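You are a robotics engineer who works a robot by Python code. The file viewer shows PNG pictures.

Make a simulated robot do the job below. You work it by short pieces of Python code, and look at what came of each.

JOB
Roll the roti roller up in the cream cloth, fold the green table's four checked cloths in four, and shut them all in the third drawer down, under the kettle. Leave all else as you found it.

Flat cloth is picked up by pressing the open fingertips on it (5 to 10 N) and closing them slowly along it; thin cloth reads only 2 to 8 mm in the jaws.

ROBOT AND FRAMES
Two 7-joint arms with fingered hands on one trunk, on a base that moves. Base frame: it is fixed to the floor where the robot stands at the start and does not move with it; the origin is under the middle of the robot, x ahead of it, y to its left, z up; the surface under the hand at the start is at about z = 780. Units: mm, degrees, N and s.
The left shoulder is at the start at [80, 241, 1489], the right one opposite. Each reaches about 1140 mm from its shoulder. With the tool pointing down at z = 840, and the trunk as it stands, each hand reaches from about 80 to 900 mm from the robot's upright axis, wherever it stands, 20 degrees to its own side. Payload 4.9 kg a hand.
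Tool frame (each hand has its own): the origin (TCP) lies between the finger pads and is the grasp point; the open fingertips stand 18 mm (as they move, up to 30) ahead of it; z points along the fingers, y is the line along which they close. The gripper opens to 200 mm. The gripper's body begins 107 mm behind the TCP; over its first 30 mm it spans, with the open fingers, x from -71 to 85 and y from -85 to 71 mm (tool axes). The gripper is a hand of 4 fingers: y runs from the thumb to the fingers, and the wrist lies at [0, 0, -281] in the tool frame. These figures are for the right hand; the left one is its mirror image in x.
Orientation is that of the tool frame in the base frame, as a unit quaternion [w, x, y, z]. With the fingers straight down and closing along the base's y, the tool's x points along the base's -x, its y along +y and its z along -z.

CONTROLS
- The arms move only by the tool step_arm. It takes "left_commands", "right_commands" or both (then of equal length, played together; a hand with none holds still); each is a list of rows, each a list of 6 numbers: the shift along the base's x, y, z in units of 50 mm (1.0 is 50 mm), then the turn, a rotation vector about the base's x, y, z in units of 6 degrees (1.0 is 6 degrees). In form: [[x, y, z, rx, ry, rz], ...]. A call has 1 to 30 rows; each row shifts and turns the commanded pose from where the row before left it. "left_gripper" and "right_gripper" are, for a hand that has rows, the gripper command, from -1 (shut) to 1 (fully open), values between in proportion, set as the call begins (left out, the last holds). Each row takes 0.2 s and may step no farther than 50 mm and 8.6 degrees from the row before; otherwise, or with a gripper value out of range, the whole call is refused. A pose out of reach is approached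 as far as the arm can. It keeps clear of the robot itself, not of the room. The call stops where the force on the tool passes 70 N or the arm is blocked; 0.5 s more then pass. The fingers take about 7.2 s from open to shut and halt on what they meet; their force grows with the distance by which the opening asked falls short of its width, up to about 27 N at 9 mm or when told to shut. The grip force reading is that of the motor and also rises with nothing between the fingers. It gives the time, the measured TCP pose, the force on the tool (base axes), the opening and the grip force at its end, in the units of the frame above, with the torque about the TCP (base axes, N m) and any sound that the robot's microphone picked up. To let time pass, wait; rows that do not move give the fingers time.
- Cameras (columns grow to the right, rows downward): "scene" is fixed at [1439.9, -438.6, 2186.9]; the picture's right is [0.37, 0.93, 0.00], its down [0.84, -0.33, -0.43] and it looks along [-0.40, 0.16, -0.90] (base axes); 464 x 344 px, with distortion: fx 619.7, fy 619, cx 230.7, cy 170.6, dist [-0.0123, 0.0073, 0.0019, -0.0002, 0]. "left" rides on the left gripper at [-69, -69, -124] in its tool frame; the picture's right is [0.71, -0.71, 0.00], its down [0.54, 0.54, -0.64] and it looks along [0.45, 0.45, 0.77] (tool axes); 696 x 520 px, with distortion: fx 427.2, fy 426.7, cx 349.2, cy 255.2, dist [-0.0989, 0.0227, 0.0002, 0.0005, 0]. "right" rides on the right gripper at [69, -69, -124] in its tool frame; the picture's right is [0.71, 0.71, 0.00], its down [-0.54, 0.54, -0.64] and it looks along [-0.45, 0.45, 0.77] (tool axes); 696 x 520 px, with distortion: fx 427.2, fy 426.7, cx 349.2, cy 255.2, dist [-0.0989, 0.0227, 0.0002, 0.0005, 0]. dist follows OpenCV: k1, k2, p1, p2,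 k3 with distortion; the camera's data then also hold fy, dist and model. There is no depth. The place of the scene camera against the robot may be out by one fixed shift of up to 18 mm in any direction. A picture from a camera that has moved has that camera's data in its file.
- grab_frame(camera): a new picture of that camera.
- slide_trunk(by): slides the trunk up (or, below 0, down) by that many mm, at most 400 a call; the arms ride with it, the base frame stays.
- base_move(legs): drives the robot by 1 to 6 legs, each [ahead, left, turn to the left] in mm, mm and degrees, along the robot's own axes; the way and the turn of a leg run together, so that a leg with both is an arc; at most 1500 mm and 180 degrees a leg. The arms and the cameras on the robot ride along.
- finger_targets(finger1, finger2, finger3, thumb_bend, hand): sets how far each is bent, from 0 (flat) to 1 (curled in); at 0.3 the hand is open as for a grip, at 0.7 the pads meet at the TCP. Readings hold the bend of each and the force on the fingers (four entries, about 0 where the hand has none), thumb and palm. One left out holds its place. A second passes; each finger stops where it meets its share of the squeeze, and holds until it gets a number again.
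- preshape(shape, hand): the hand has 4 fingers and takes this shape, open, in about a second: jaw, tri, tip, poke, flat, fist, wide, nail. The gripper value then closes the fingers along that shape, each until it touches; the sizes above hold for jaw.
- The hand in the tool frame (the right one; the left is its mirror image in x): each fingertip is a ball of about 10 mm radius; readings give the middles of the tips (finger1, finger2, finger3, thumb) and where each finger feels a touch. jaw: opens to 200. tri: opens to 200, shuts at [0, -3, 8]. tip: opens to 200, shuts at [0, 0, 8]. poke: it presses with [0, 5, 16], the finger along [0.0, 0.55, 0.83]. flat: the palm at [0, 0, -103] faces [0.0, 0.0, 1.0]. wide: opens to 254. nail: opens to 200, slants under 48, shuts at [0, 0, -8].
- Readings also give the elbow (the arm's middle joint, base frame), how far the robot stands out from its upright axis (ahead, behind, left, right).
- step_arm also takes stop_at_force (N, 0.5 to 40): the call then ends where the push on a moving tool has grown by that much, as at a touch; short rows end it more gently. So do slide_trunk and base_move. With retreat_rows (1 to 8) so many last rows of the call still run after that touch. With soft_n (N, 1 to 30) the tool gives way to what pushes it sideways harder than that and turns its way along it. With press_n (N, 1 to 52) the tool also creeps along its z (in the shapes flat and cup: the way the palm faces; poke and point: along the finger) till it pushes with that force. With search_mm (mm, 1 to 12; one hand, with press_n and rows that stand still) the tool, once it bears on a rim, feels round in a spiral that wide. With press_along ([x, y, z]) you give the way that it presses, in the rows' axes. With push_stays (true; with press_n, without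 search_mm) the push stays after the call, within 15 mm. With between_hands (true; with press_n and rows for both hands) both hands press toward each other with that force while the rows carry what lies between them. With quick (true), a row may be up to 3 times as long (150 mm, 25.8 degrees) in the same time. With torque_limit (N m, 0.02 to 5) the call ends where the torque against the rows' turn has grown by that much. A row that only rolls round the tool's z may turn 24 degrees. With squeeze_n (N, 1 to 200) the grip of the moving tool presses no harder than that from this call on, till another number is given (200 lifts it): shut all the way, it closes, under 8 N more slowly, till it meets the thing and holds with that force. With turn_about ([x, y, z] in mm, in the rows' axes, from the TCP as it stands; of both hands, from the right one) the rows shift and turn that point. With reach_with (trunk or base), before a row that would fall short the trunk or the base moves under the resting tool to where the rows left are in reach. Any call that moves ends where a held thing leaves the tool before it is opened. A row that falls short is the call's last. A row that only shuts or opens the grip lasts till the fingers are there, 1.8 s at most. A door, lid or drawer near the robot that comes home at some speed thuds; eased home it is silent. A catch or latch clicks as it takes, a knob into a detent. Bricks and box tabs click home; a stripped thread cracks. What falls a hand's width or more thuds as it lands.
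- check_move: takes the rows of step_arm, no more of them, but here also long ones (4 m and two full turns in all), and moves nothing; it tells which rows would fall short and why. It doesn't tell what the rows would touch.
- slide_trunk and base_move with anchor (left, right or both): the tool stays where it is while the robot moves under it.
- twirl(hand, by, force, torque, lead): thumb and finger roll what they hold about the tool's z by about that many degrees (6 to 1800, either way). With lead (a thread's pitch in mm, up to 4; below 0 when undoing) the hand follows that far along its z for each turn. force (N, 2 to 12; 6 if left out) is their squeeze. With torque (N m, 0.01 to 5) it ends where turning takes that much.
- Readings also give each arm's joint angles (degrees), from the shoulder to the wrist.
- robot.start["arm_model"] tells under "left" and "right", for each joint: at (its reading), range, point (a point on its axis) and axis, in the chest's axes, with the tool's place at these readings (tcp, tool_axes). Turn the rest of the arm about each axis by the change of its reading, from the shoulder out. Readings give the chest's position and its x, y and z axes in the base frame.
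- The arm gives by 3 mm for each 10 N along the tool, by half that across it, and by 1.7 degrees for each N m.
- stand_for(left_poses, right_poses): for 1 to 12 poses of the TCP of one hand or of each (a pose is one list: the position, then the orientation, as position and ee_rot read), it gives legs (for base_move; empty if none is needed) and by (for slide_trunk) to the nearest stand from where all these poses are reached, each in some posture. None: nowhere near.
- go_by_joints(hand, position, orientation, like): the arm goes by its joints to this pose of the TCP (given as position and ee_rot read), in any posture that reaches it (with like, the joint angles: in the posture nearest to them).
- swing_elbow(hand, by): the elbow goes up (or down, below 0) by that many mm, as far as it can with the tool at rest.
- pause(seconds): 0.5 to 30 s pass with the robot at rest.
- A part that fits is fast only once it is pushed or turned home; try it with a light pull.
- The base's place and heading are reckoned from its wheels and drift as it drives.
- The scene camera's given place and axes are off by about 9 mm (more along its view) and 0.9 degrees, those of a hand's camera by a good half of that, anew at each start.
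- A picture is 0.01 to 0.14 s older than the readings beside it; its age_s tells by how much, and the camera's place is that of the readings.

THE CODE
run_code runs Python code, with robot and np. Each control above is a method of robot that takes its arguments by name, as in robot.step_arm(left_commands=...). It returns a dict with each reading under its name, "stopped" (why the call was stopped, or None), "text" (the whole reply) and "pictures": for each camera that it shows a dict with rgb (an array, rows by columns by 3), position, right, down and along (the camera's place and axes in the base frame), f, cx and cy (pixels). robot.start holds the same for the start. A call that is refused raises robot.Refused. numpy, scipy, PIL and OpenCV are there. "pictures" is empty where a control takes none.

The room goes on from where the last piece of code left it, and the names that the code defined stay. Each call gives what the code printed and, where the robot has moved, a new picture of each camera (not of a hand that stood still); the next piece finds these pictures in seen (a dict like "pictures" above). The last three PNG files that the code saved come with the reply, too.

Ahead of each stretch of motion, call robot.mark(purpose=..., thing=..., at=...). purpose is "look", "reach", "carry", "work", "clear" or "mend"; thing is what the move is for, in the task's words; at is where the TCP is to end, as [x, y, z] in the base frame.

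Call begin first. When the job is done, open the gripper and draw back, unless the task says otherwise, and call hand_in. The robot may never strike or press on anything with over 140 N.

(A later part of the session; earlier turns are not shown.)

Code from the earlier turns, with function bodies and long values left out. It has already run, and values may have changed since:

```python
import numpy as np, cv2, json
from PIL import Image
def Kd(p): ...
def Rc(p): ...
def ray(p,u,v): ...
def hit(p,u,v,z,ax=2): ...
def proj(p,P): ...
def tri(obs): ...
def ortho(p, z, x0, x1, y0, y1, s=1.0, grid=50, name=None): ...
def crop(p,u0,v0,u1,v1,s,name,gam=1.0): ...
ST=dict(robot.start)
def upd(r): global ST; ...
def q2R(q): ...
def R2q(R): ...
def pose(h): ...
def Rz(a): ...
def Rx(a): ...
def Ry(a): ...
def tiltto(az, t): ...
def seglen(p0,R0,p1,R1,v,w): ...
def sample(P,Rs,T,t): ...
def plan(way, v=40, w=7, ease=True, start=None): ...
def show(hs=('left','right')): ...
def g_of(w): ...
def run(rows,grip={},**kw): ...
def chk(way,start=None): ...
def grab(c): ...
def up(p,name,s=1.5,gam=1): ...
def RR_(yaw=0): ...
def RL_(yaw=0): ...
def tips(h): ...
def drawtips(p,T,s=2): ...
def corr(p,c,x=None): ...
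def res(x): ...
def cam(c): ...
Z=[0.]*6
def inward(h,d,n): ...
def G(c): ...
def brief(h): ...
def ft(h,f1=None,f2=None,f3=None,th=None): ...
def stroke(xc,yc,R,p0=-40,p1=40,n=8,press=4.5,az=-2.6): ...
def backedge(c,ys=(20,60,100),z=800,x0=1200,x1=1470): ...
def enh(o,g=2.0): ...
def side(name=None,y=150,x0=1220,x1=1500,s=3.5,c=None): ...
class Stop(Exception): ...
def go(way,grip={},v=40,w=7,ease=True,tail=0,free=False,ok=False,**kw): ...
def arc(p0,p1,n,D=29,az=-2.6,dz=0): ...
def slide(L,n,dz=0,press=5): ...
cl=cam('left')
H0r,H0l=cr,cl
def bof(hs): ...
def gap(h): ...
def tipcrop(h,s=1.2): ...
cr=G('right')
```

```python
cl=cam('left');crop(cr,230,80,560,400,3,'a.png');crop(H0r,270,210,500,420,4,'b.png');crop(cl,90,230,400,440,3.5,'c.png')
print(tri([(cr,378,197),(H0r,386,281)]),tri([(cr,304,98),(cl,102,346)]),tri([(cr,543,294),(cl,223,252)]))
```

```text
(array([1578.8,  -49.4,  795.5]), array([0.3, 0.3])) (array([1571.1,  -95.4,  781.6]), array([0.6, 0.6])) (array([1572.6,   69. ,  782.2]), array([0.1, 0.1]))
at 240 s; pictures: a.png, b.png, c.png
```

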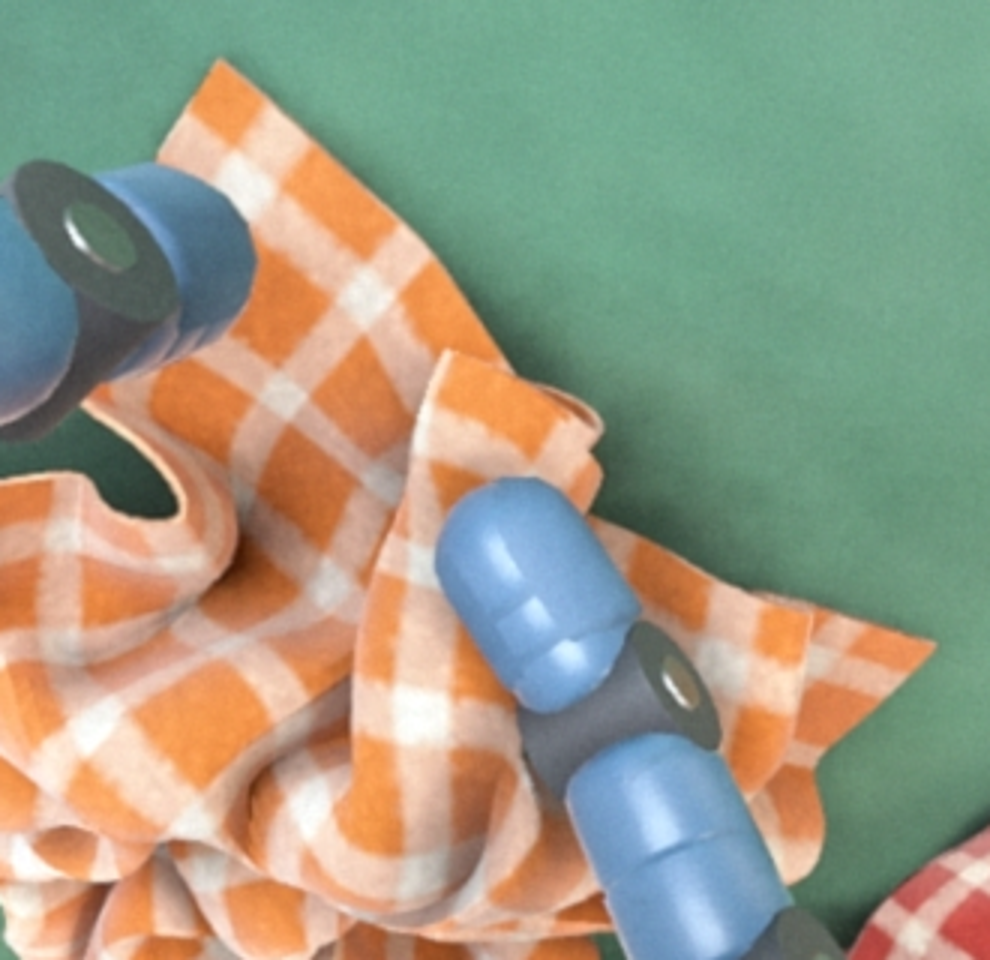

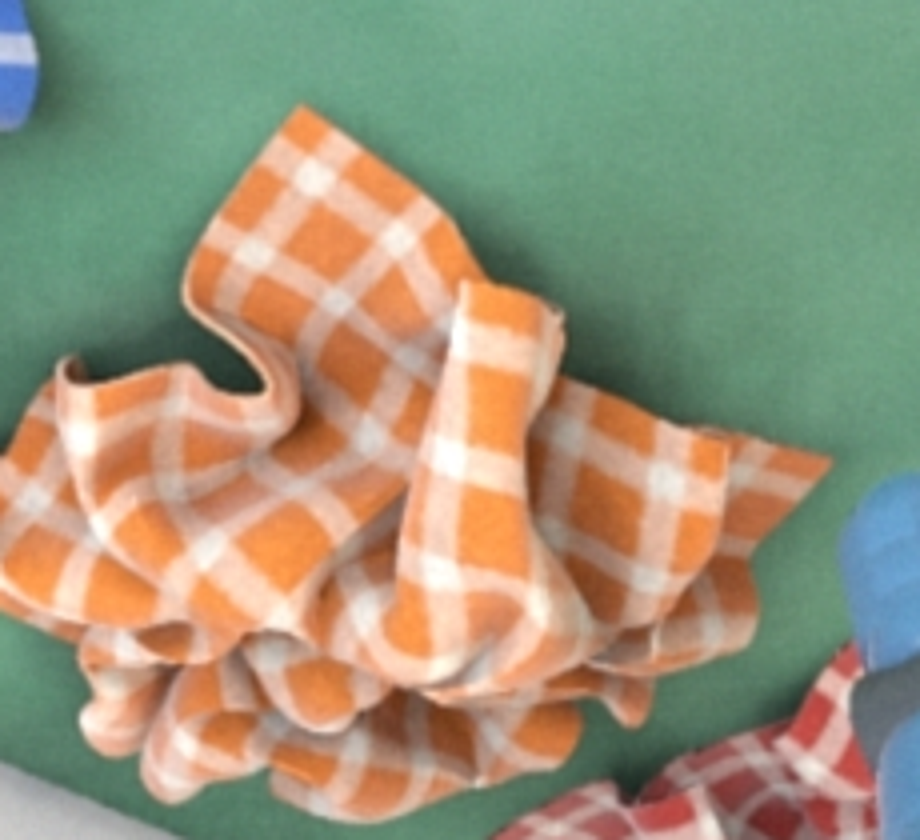

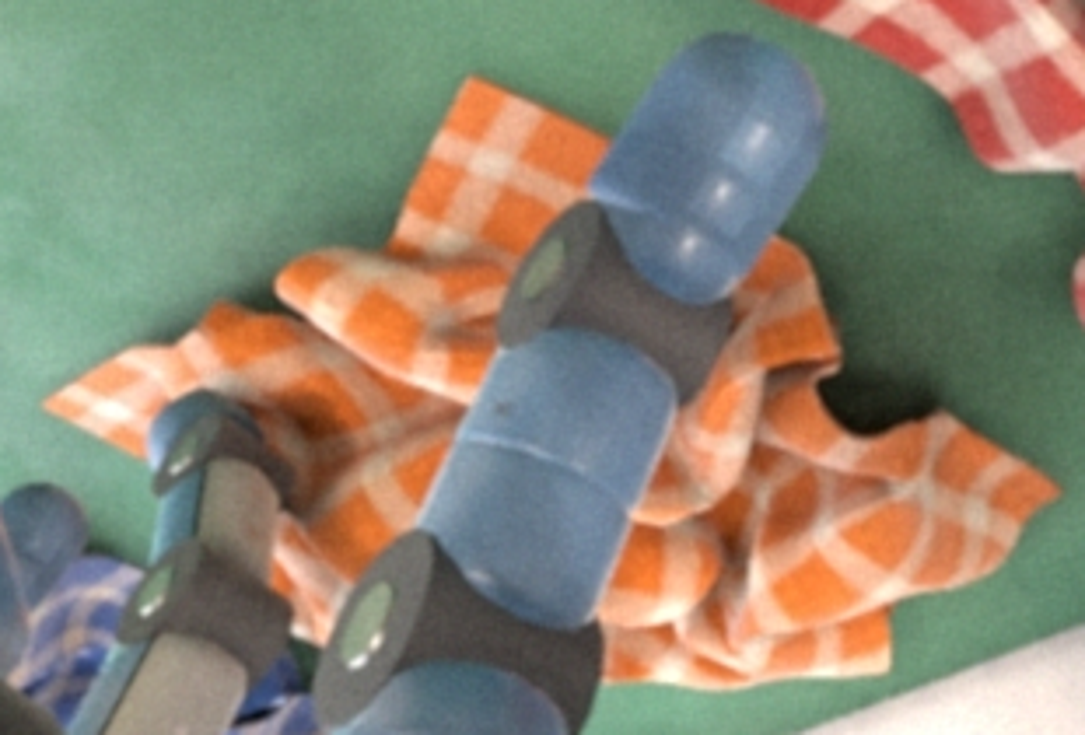

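```python
for uv in [(170,311),(172,306),(153,317),(140,329),(127,331)]:
    print(uv,tri([(cr,378,197),(cl,*uv)]),tri([(cr,370,161),(cl,*uv)]),tri([(cr,430,220),(cl,*uv)]))
```

```text
(170, 311) (array([1594. ,  -33.6,  762.3]), array([1.3, 1.3])) (array([1592.8,  -44.8,  750.4]), array([4.6, 4.6])) (array([1583.2,  -13. ,  778.4]), array([2.2, 2.2]))
(172, 306) (array([1594.5,  -32. ,  758.5]), array([2.6, 2.6])) (array([1593.3,  -43.4,  746.1]), array([3.4, 3.4])) (array([1583.5,  -11.1,  775.1]), array([1.1, 1.1]))
(153, 317) (array([1586.4,  -39.3,  773.3]), array([3.2, 3.2])) (array([1585.1,  -50. ,  762.4]), array([2.2, 2.2])) (array([1576.8,  -19.5,  787.5]), array([0.2, 0.2]))
(140, 329) (array([1581.6,  -45. ,  785.2]), array([2.2, 2.2])) (array([1580.2,  -55.1,  775.6]), array([2.9, 2.9])) (array([1573. ,  -26.1,  797.8]), array([0.9, 0.9]))
(127, 331) (array([1576. ,  -48.4,  791.6]), array([4.4, 4.4])) (array([1574.5,  -58.1,  782.5]), array([0.3, 0.3])) (array([1568.1,  -30.2,  803.2]), array([1.3, 1.3]))
at 240 s; pictures: none, as the robot has not moved
```

```python
ft('right',None,bof(24),None,bof(24))
go({'right':[((1582,-84,815),None),((1582,-84,803),None),((1584,-63,802.5),None),((1584,-63,800.5),None)]},v=8,free=True);fr=[tipcrop('right')]
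run({'right':[Z]*3},press_n=6);brief('right');fr.append(tipcrop('right'))
robot.mark(purpose='work',thing='orange checked cloth',at=[1584,-63,799])
ft('right',None,.68,None,.68);fr.append(tipcrop('right'))
ft('right',None,.77,None,.77);fr.append(tipcrop('right'));print(gap('right'))
Image.fromarray(np.hstack(fr)).save('a.png')
```

```text
right 240.8 [1585.4, -60.5, 821.3] F [1.2, -0.2, 1.6] w 135.0 g 0.1 b [0.0, 0.64, 0.0, 0.64] tips [[145.9, -12.4], [25.3, 8.1], [-146.1, -13.4], [-24.2, 9.6]] 
right 244.2 [1584.2, -62.3, 799.4] F [-0.2, 2.1, 6.4] w 134.6 g 0.8 b [0.0, 0.64, 0.0, 0.64] tips [[145.9, -12.4], [23.6, 7.7], [-146.1, -13.4], [-24.0, 8.0]] 
right 245.5 [1584.6, -62.5, 799.0] F [1.2, 0.1, 4.5] w 133.2 g 0.4 b [0.0, 0.69, 0.0, 0.68] tips [[145.9, -12.4], [13.5, 6.5], [-146.1, -13.4], [-12.8, 7.0]] 
right 246.4 [1584.2, -63.3, 797.5] F [1.1, 0.7, 1.2] w 132.5 g 0.0 b [0.0, 0.72, 0.0, 0.69] tips [[145.9, -12.4], [6.0, 3.2], [-146.1, -13.4], [-6.9, 5.8]] 
13.160927019021115
at 246 s; pictures: scene, right, a.png
```

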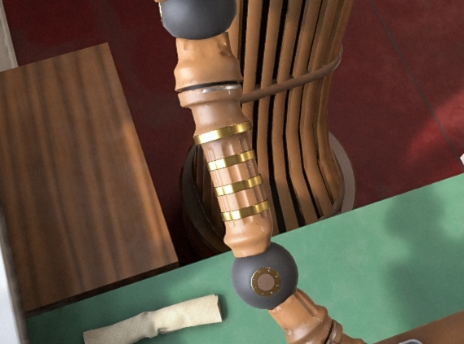

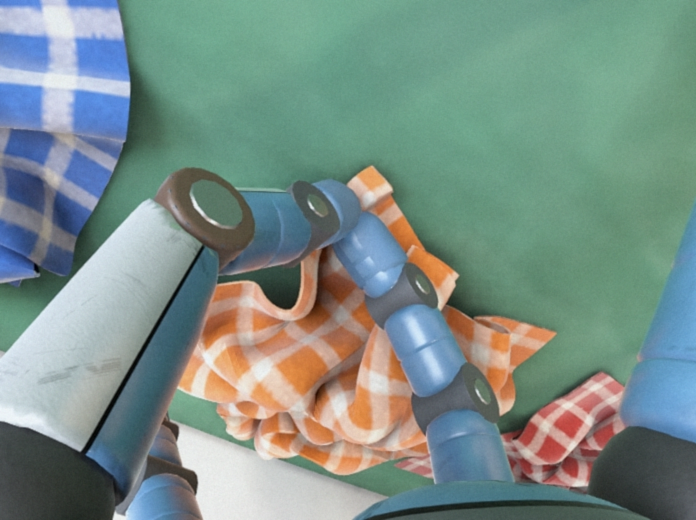

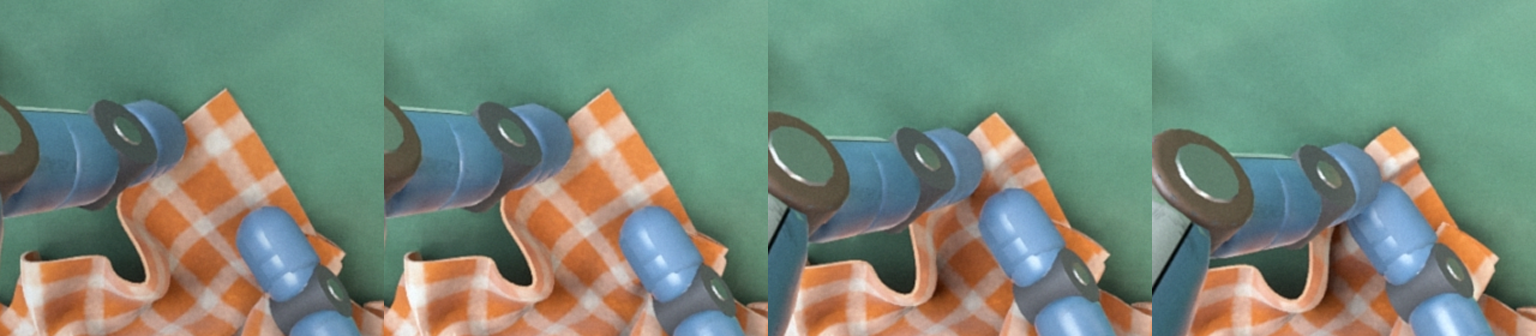

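```python
c2=cam('right');cl2=G('left')
Image.fromarray(np.hstack([ortho(cr,782,1550,1680,-120,10,5,10),ortho(c2,782,1550,1680,-120,10,5,10)])).save('a.png')
a=cv2.resize(cl['rgb'][280:400,90:230],None,fx=5,fy=5,interpolation=cv2.INTER_CUBIC);b=cv2.resize(cl2['rgb'][280:400,90:230],None,fx=5,fy=5,interpolation=cv2.INTER_CUBIC)
Image.fromarray(np.hstack([a,b])).save('b.png');print(tips('right'))
```

```text
[[1438.5  -50.1  802.6]
 [1584.2  -57.3  794.3]
 [1728.9  -76.1  818.2]
 [1583.4  -70.1  791.6]]
at 246 s; pictures: a.png, b.png
```

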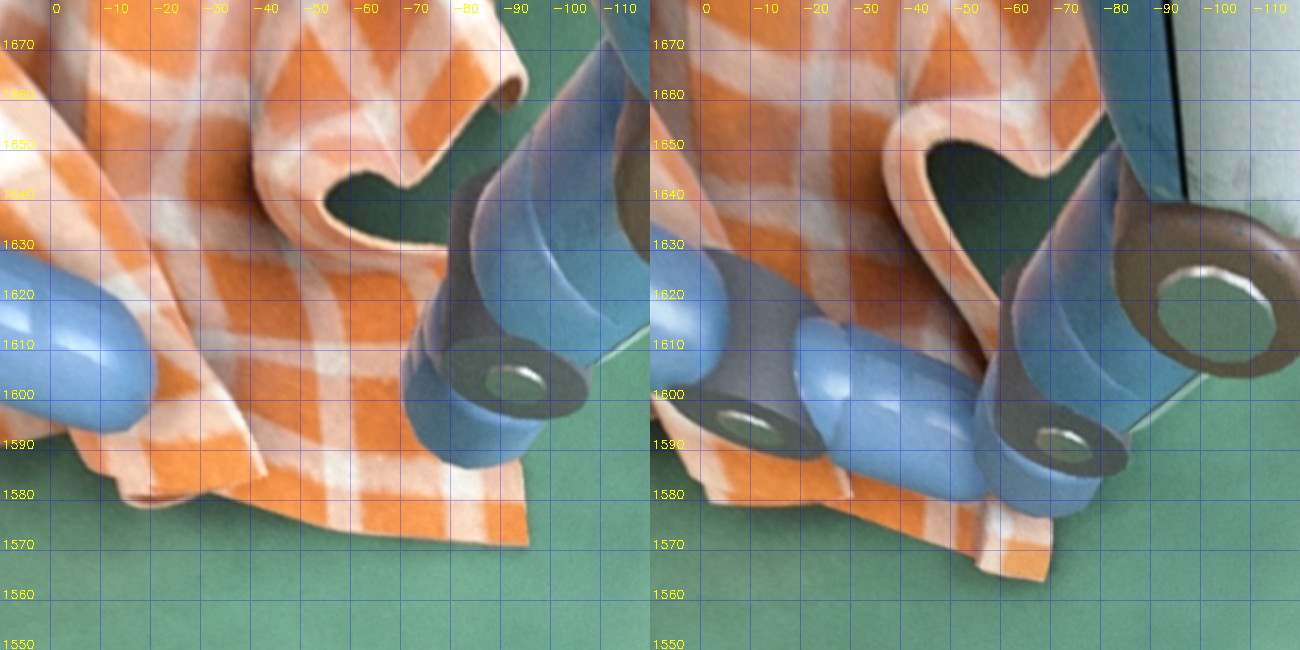

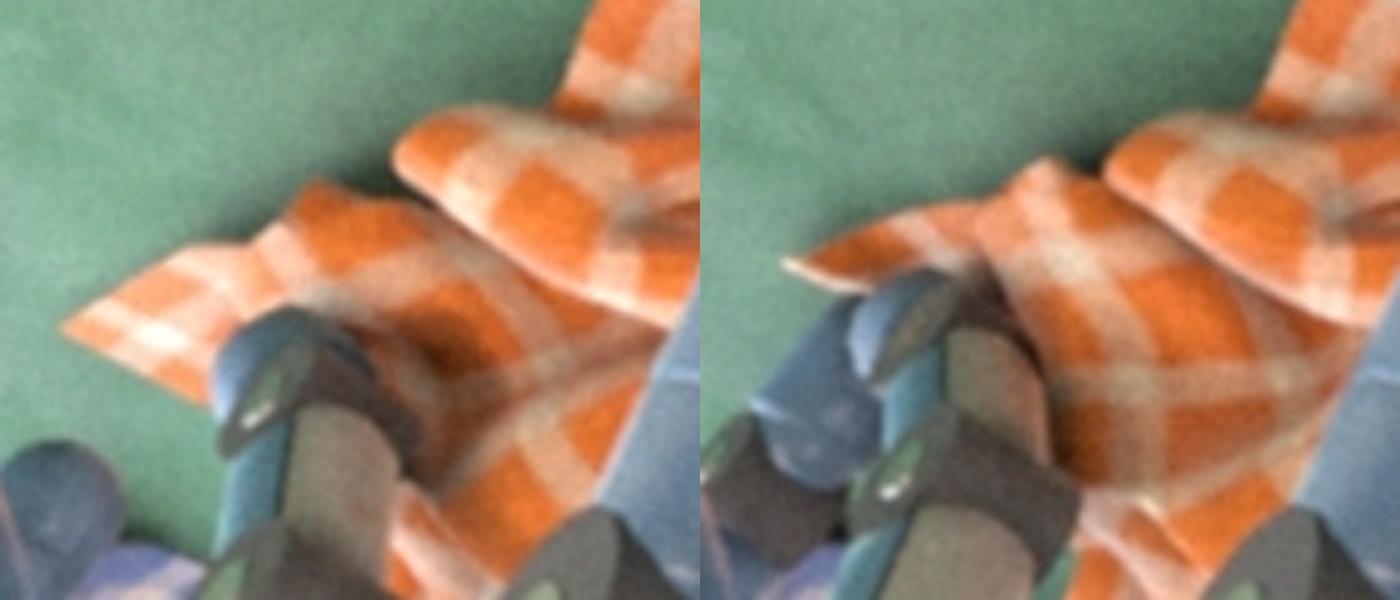

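```python
robot.mark(purpose='mend',thing='orange checked cloth',at=[1584,-63,815])
go({'right':[((1584,-63,816),None)]},v=8,free=True);brief('right')
c3=G('right');cl3=G('left')
a=cv2.resize(c3['rgb'][70:290,250:470],None,fx=3.2,fy=3.2,interpolation=cv2.INTER_CUBIC);b=cv2.resize(cl3['rgb'][270:380,90:200],None,fx=6.4,fy=6.4,interpolation=cv2.INTER_CUBIC)
Image.fromarray(np.hstack([a,b])).save('b.png')
```

```text
right 248.0 [1584.1, -63.6, 816.4] F [0.9, 0.2, -1.9] w 132.5 g 0.1 b [0.0, 0.72, 0.0, 0.69] tips [[145.9, -12.4], [6.0, 3.2], [-146.1, -13.4], [-6.9, 5.8]]
at 248 s; pictures: scene, right, b.png
```

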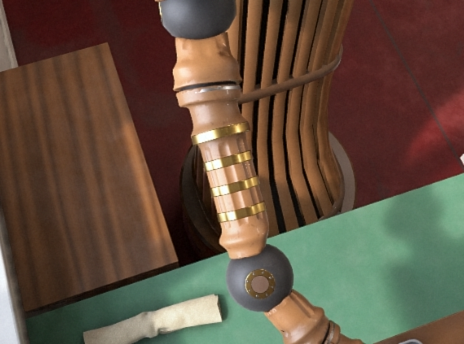

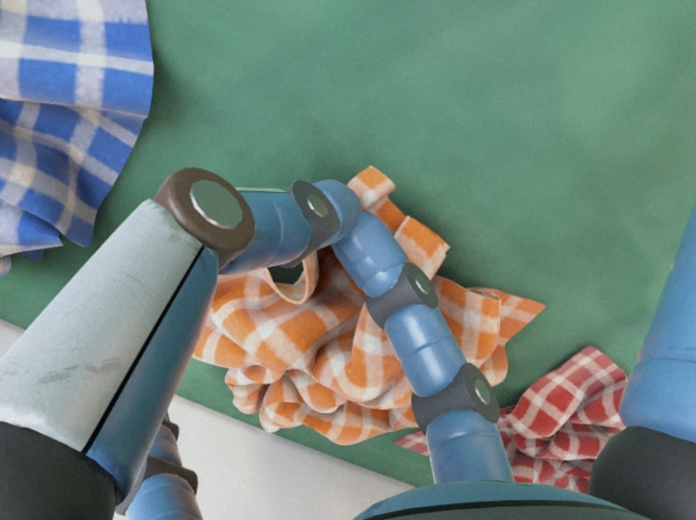

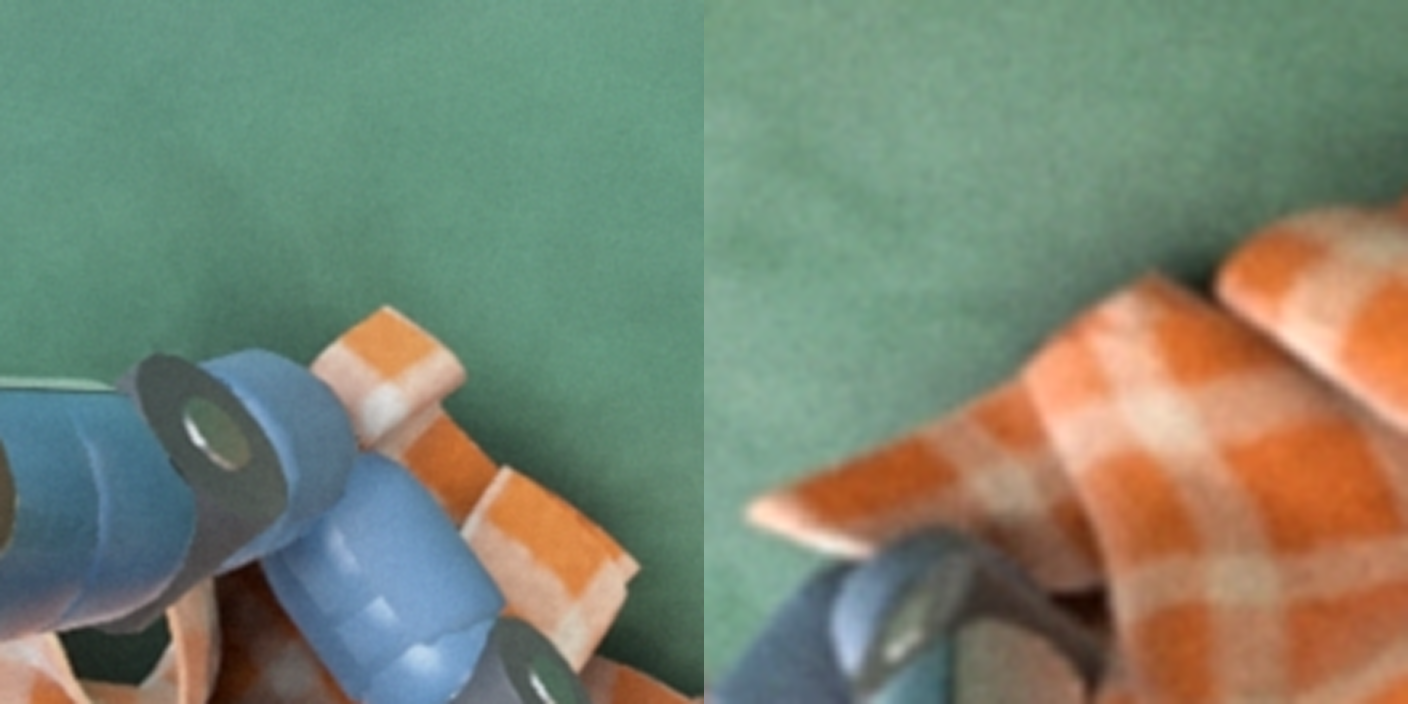

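```python
robot.mark(purpose='reach',thing='orange checked cloth',at=[1585,42,825])
go({'right':[((1575,-95,828),None),((1565,-128,830),None)],'left':[((1575,110,862),tiltto(0,3)*RL_(-10)),((1585,48,830),None)]},v=14);show()
cr=G('right');cl=G('left');Image.fromarray(np.hstack([ortho(cl,782,1540,1680,-30,110,5,10),ortho(cr,782,1540,1680,-30,110,5,10)])).save('a.png');print(tips('left'))
```

```text
left p [1584.6   47.3  830.1] z [0.05, 0.0, -1.0] y [0.17, -0.99, 0.01] F [0.0, 0.0, 0.2] w 135.0 g 0.0 ff [0.0, 0.0, 0.0, 0.0, 0.1, 0.0] el [1243.0, 285.0, 1228.0] J [13.0, 69.1, -92.4, 53.0, 71.9, -73.5, -37.5]
right p [1565.  -128.8  829.5] z [0.05, 0.0, -1.0] y [0.09, 1.0, 0.01] F [1.4, 0.2, 0.9] w 132.5 g 0.0 ff [0.0, 0.1, 0.0, 0.0, 0.0, 0.0] el [1215.0, -370.0, 1194.0] J [23.0, 63.8, -86.6, 63.3, 62.8, -78.8, -43.2]
t 251.6 base [751.6, -10.0, 0.4] chest [756.6, -10.5, 1389.2] stopped None
[[1440.6   23.2  835.6]
 [1589.6   20.6  822.4]
 [1727.6   71.7  850.2]
 [1581.2   74.8  822.9]]
at 252 s; pictures: scene, right, left, a.png
```

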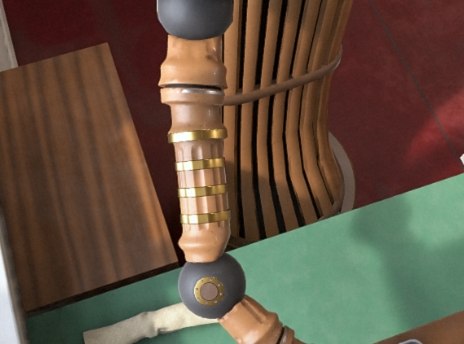

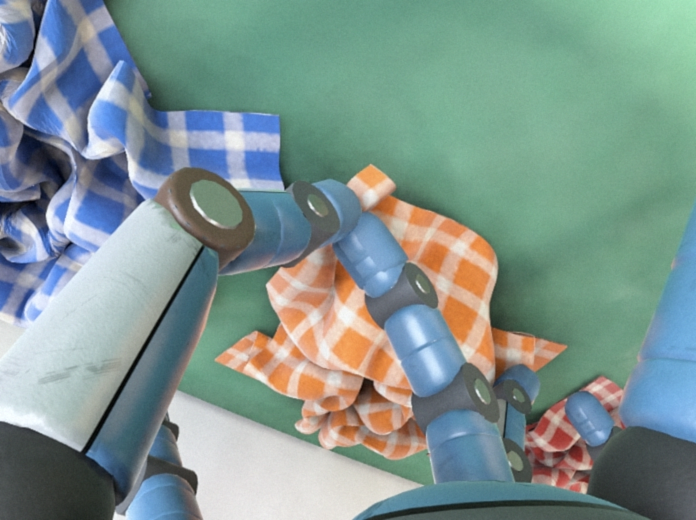

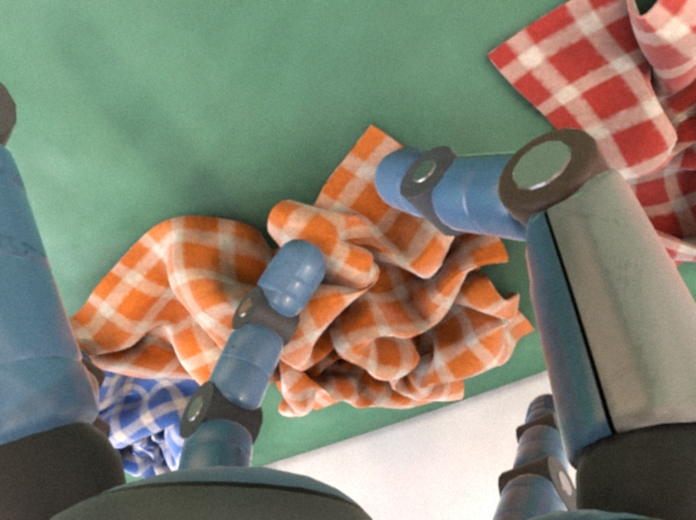

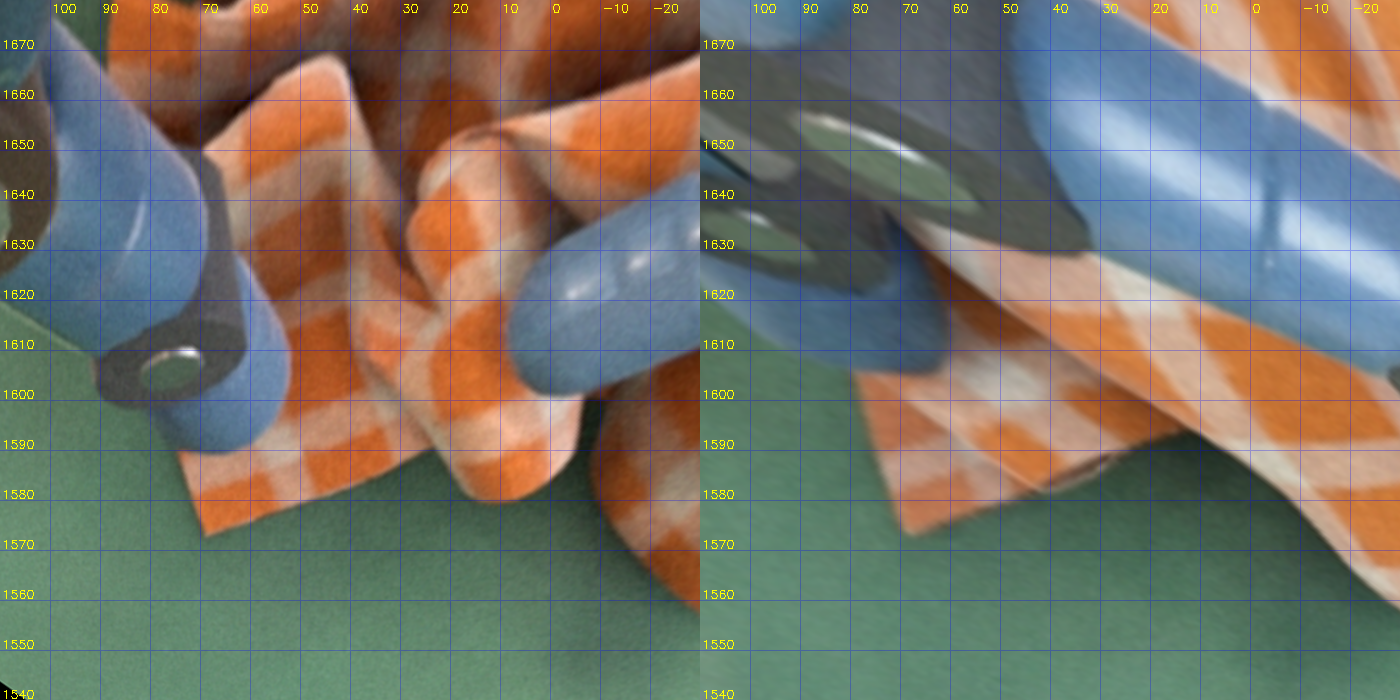

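```python
ft('left',None,bof(16),None,bof(27))
u=np.array([.35,-.94,0]);P=np.array([1594.2,43.4,0])
go({'left':[(P-11*u+[0,0,818],tiltto(0,3)*RL_(-20)),(P-11*u+[0,0,803.5],None),(P+[0,0,802],None),(P+[0,0,800.5],None)]},v=8,free=True);fr=[tipcrop('left')]
run({'left':[Z]*3},press_n=6);brief('left');fr.append(tipcrop('left'))
robot.mark(purpose='work',thing='orange checked cloth',at=[1594,43,799])
ft('left',None,.68,None,.68);fr.append(tipcrop('left'))
ft('left',None,.77,None,.77);print(gap('left'))
go({'left':[((1590,48,818),None)]},v=8,free=True);fr.append(tipcrop('left'))
Image.fromarray(np.hstack(fr)).save('a.png')
```

```text
left 252.4 [1584.6, 47.4, 830.1] F [0.1, -0.4, 0.2] w 135.0 g 0.0 b [0.0, 0.67, 0.0, 0.63] tips [[-145.6, -12.7], [17.7, 9.2], [145.9, -12.9], [-27.7, 7.1]] 
left 254.9 [1594.0, 44.1, 800.6] F [-1.2, 0.9, 5.3] w 135.0 g 0.1 b [0.0, 0.67, 0.0, 0.63] tips [[-145.6, -12.7], [18.0, 8.1], [145.9, -12.9], [-27.7, 7.1]] 
left 255.8 [1594.4, 45.8, 801.2] F [-3.8, 4.6, 9.7] w 133.6 g 0.1 b [0.0, 0.68, 0.0, 0.68] tips [[-145.6, -12.7], [15.0, 7.8], [145.9, -12.9], [-17.1, 8.5]] 
left 256.7 [1594.6, 43.8, 799.0] F [-1.2, -0.2, 2.4] w 132.5 g 0.0 b [0.0, 0.7, 0.0, 0.69] tips [[-145.6, -12.7], [11.6, 6.4], [145.9, -12.9], [-7.8, 6.1]] 
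19.404638620700975
at 258 s; pictures: scene, left, a.png
```

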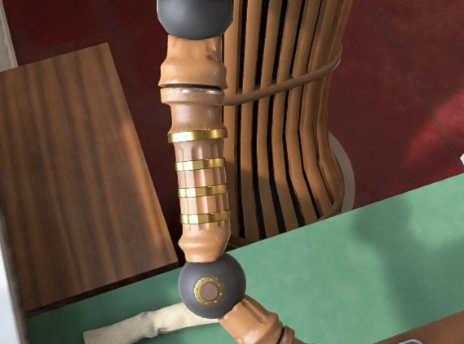

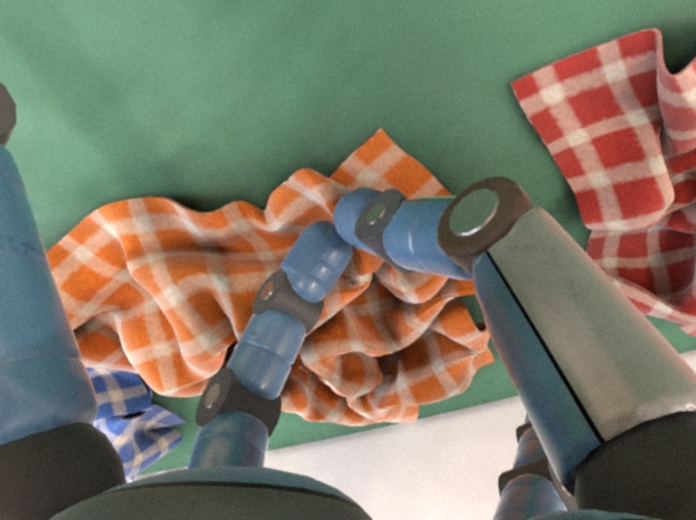

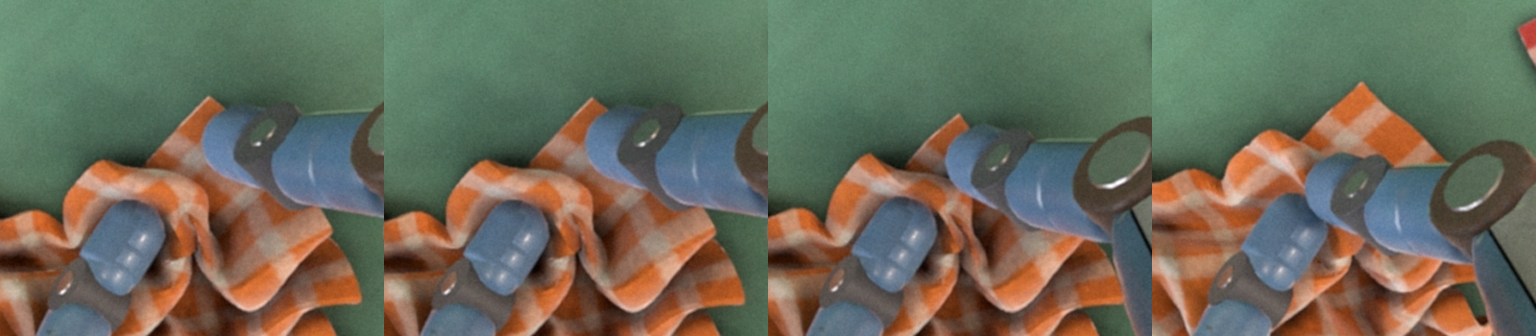

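```python
robot.mark(purpose='mend',thing='orange checked cloth',at=[1588,8,808])
go({'left':[((1588,22,816),None),((1588,8,806),None)],'right':[((1562,-155,830),None),((1560,-168,830),None)]},v=12,free=True)
ft('left',None,bof(20),None,bof(27))
go({'left':[((1588,10,826),None),((1590,42,826),None)]},v=14,free=True)
cl=G('left');Image.fromarray(ortho(cl,782,1540,1680,-30,110,5,10)).save('a.png');print(tips('left'))
```

```text
left 260.3 [1588.2, 7.8, 805.9] F [-0.1, -0.6, 0.5] w 135.0 g 0.1 b [0.0, 0.66, 0.0, 0.63] tips [[-145.6, -12.7], [20.0, 8.5], [145.9, -12.9], [-27.6, 7.5]] 
[[1452.8   -7.2  831.3]
 [1596.5   23.6  817.7]
 [1726.1   93.   846. ]
 [1581.1   68.7  818. ]]
at 262 s; pictures: scene, right, left, a.png
```

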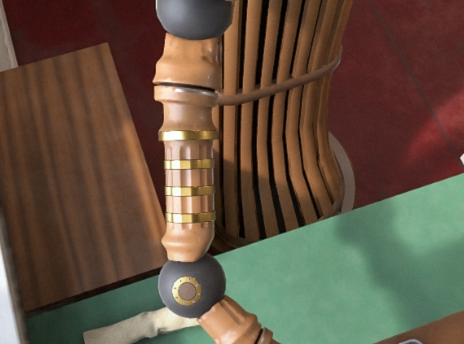

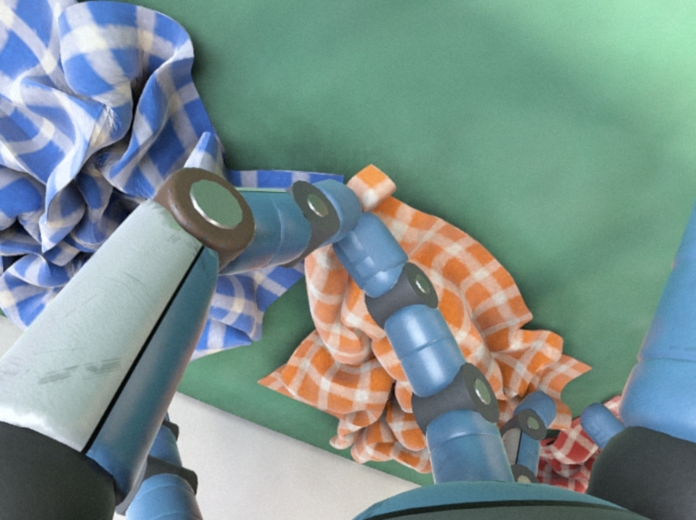

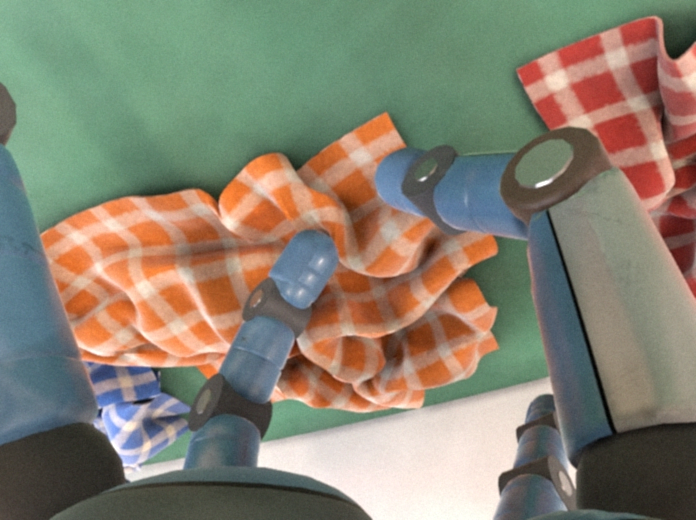

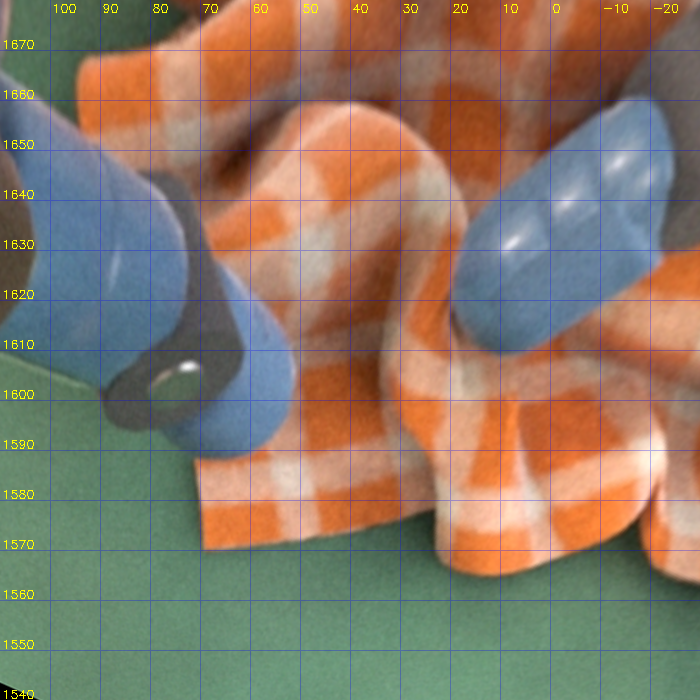

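```python
def pinch(h,P,R,lift=20,press=6):
    P=np.array([P[0],P[1],0.])
    go({h:[(P+[0,0,815],R),(P+[0,0,801],None)]},v=12,w=8,free=True);fr=[tipcrop(h)]
    run({h:[Z]*3},press_n=press);brief(h)
    ft(h,None,.68,None,.68);fr.append(tipcrop(h))
    ft(h,None,.77,None,.77);fr.append(tipcrop(h));print('gap',gap(h))
    if lift: go({h:[(P+[0,0,799+lift],None)]},v=10,free=True);fr.append(tipcrop(h))
    return np.hstack(fr)
robot.mark(purpose='mend',thing='orange checked cloth',at=[1601,63,799])
go({'left':[((1598,63,828),RL_(-95))]},w=8,free=True)
Image.fromarray(pinch('left',(1601,63),RL_(-95))).save('a.png')
```

```text
left 267.0 [1600.9, 64.1, 800.4] F [0.7, -1.4, 3.6] w 135.0 g 0.0 b [0.0, 0.67, 0.0, 0.63] tips [[-145.6, -12.7], [19.2, 7.4], [145.9, -12.9], [-27.6, 7.5]] 
left 268.3 [1601.4, 63.5, 800.0] F [1.1, -0.5, 2.7] w 132.8 g 0.1 b [0.0, 0.69, 0.0, 0.68] tips [[-145.6, -12.7], [13.4, 8.0], [145.9, -12.9], [-14.1, 7.8]] 
left 269.2 [1600.3, 63.5, 799.5] F [-1.4, -1.3, 3.4] w 131.8 g 0.1 b [0.0, 0.71, 0.0, 0.71] tips [[-145.6, -12.7], [10.5, 5.4], [145.9, -12.9], [-4.3, 4.1]] 
gap 14.858330996447751
at 271 s; pictures: scene, left, a.png
```

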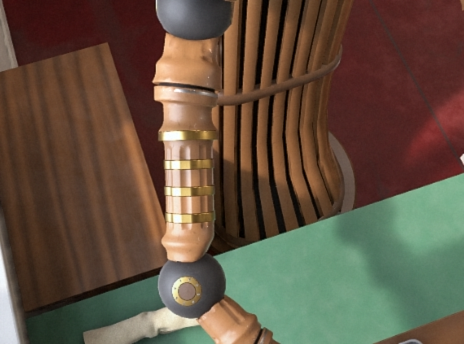

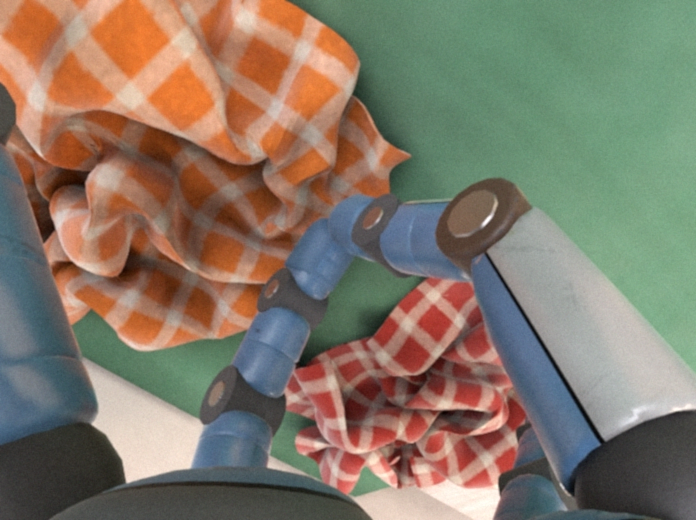

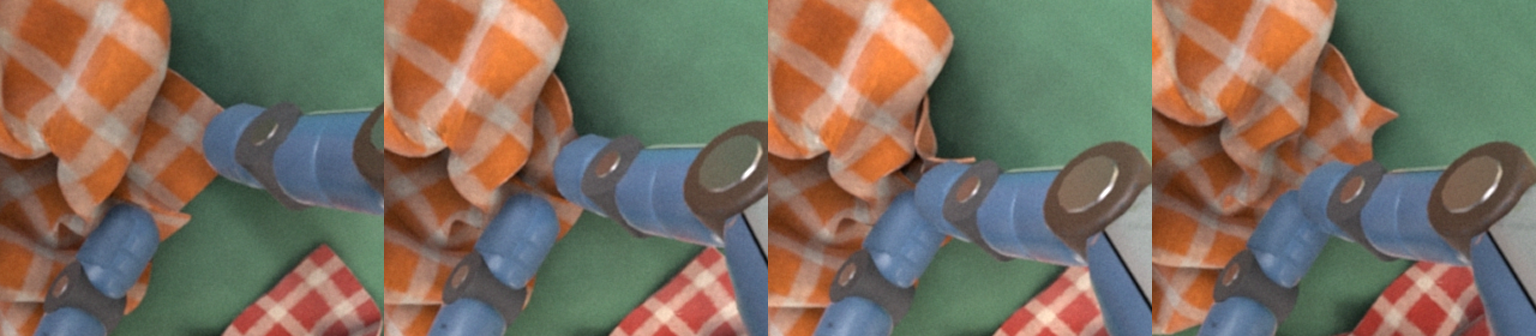

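```python
cl=cam('left');cr=G('right');crop(cl,220,40,460,290,4,'b.png');crop(cr,470,290,650,440,6,'c.png')
Image.fromarray(ortho(cl,782,1540,1680,-30,110,5,10)).save('a.png');print(cl['position'])
```

```text
[1540.2  -10.5  943.1]
at 271 s; pictures: b.png, c.png, a.png
```

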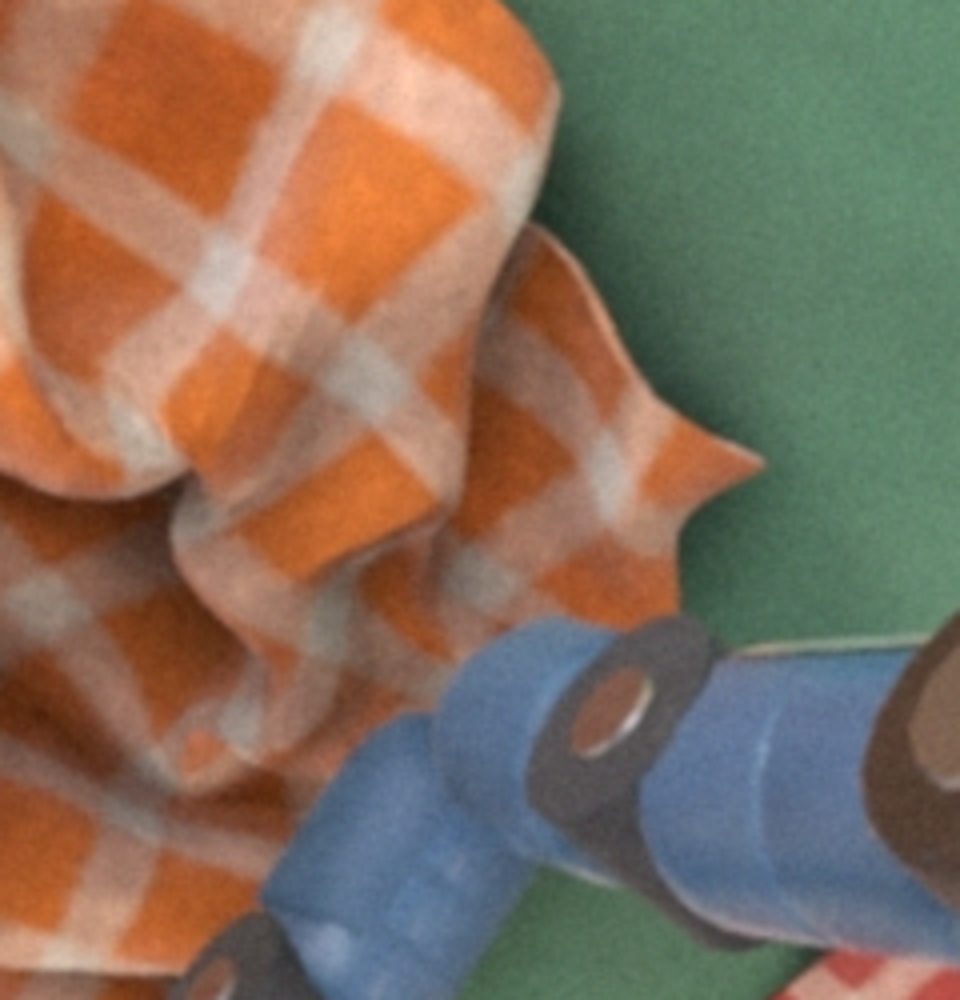

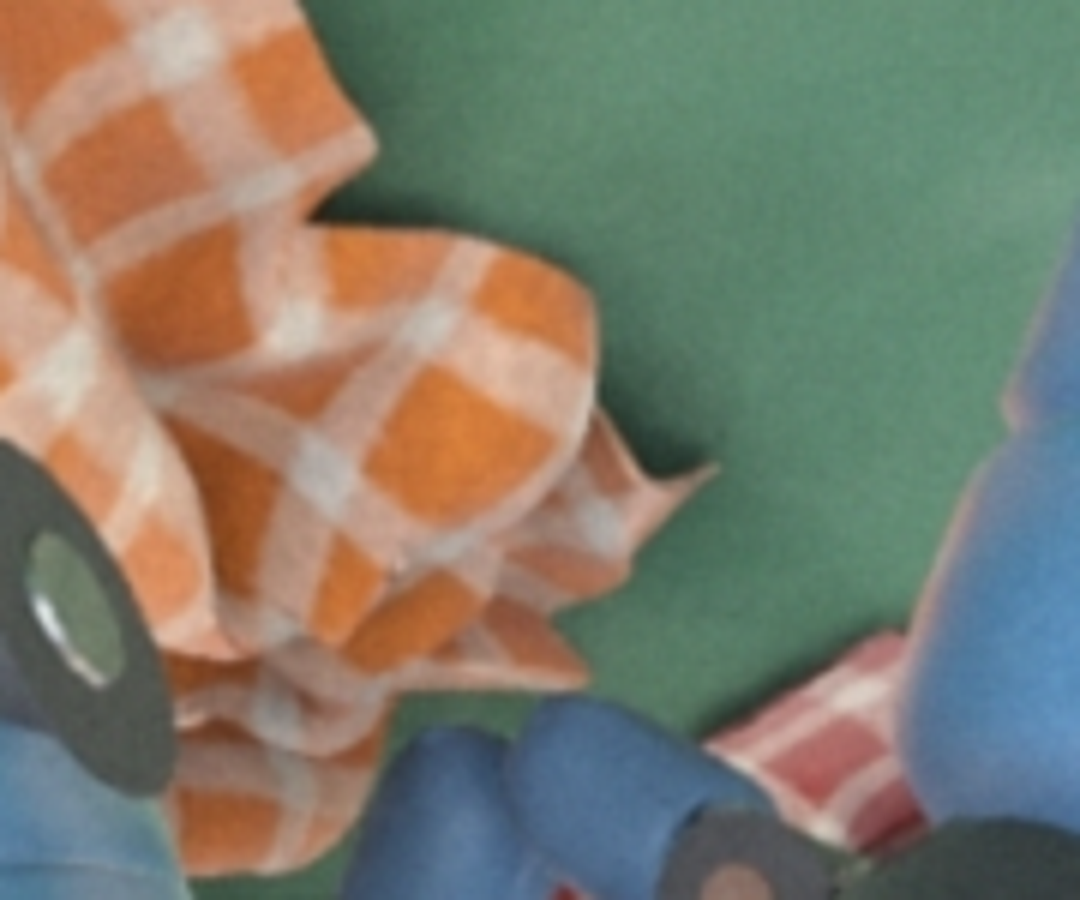

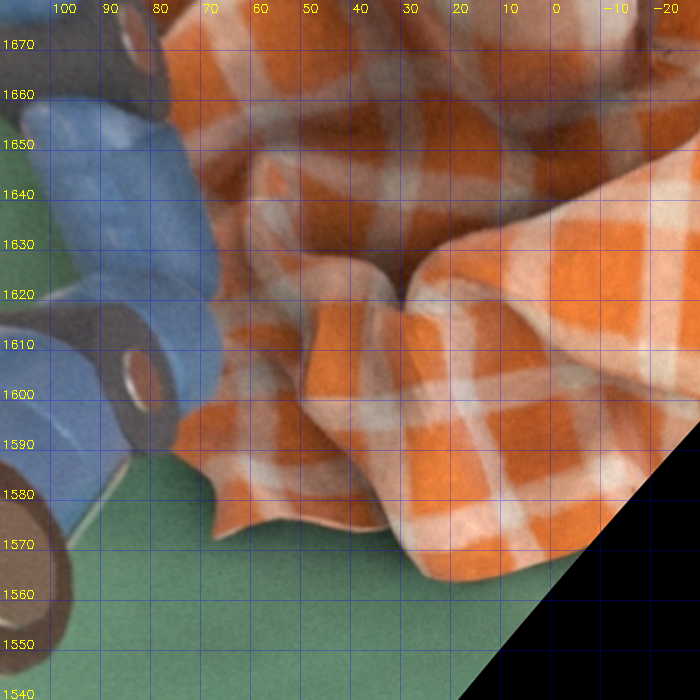

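```python
robot.mark(purpose='work',thing='orange checked cloth',at=[1535,-240,818])
go({'right':[((1545,-200,826),None),((1530,-245,818),None)],'left':[((1592,58,832),RL_(-50)),((1580,45,830),tiltto(0,3)*RL_(-8))]},v=12,w=8,free=True)
ft('left',None,bof(20),None,bof(30))
cl=G('left');Image.fromarray(ortho(cl,782,1520,1680,-80,110,4.5,10)).save('a.png');print(tips('left'))
```

```text
left 275.4 [1579.3, 44.6, 829.7] F [0.0, -0.3, 0.0] w 135.4 g 0.1 b [0.0, 0.66, 0.0, 0.62] tips [[-145.6, -12.7], [18.1, 7.7], [145.9, -12.9], [-28.2, 7.5]] 
[[1434.7   24.   835.5]
 [1582.1   26.7  822.1]
 [1722.9   65.6  849.5]
 [1575.5   72.5  822. ]]
at 275 s; pictures: scene, right, left, a.png
```

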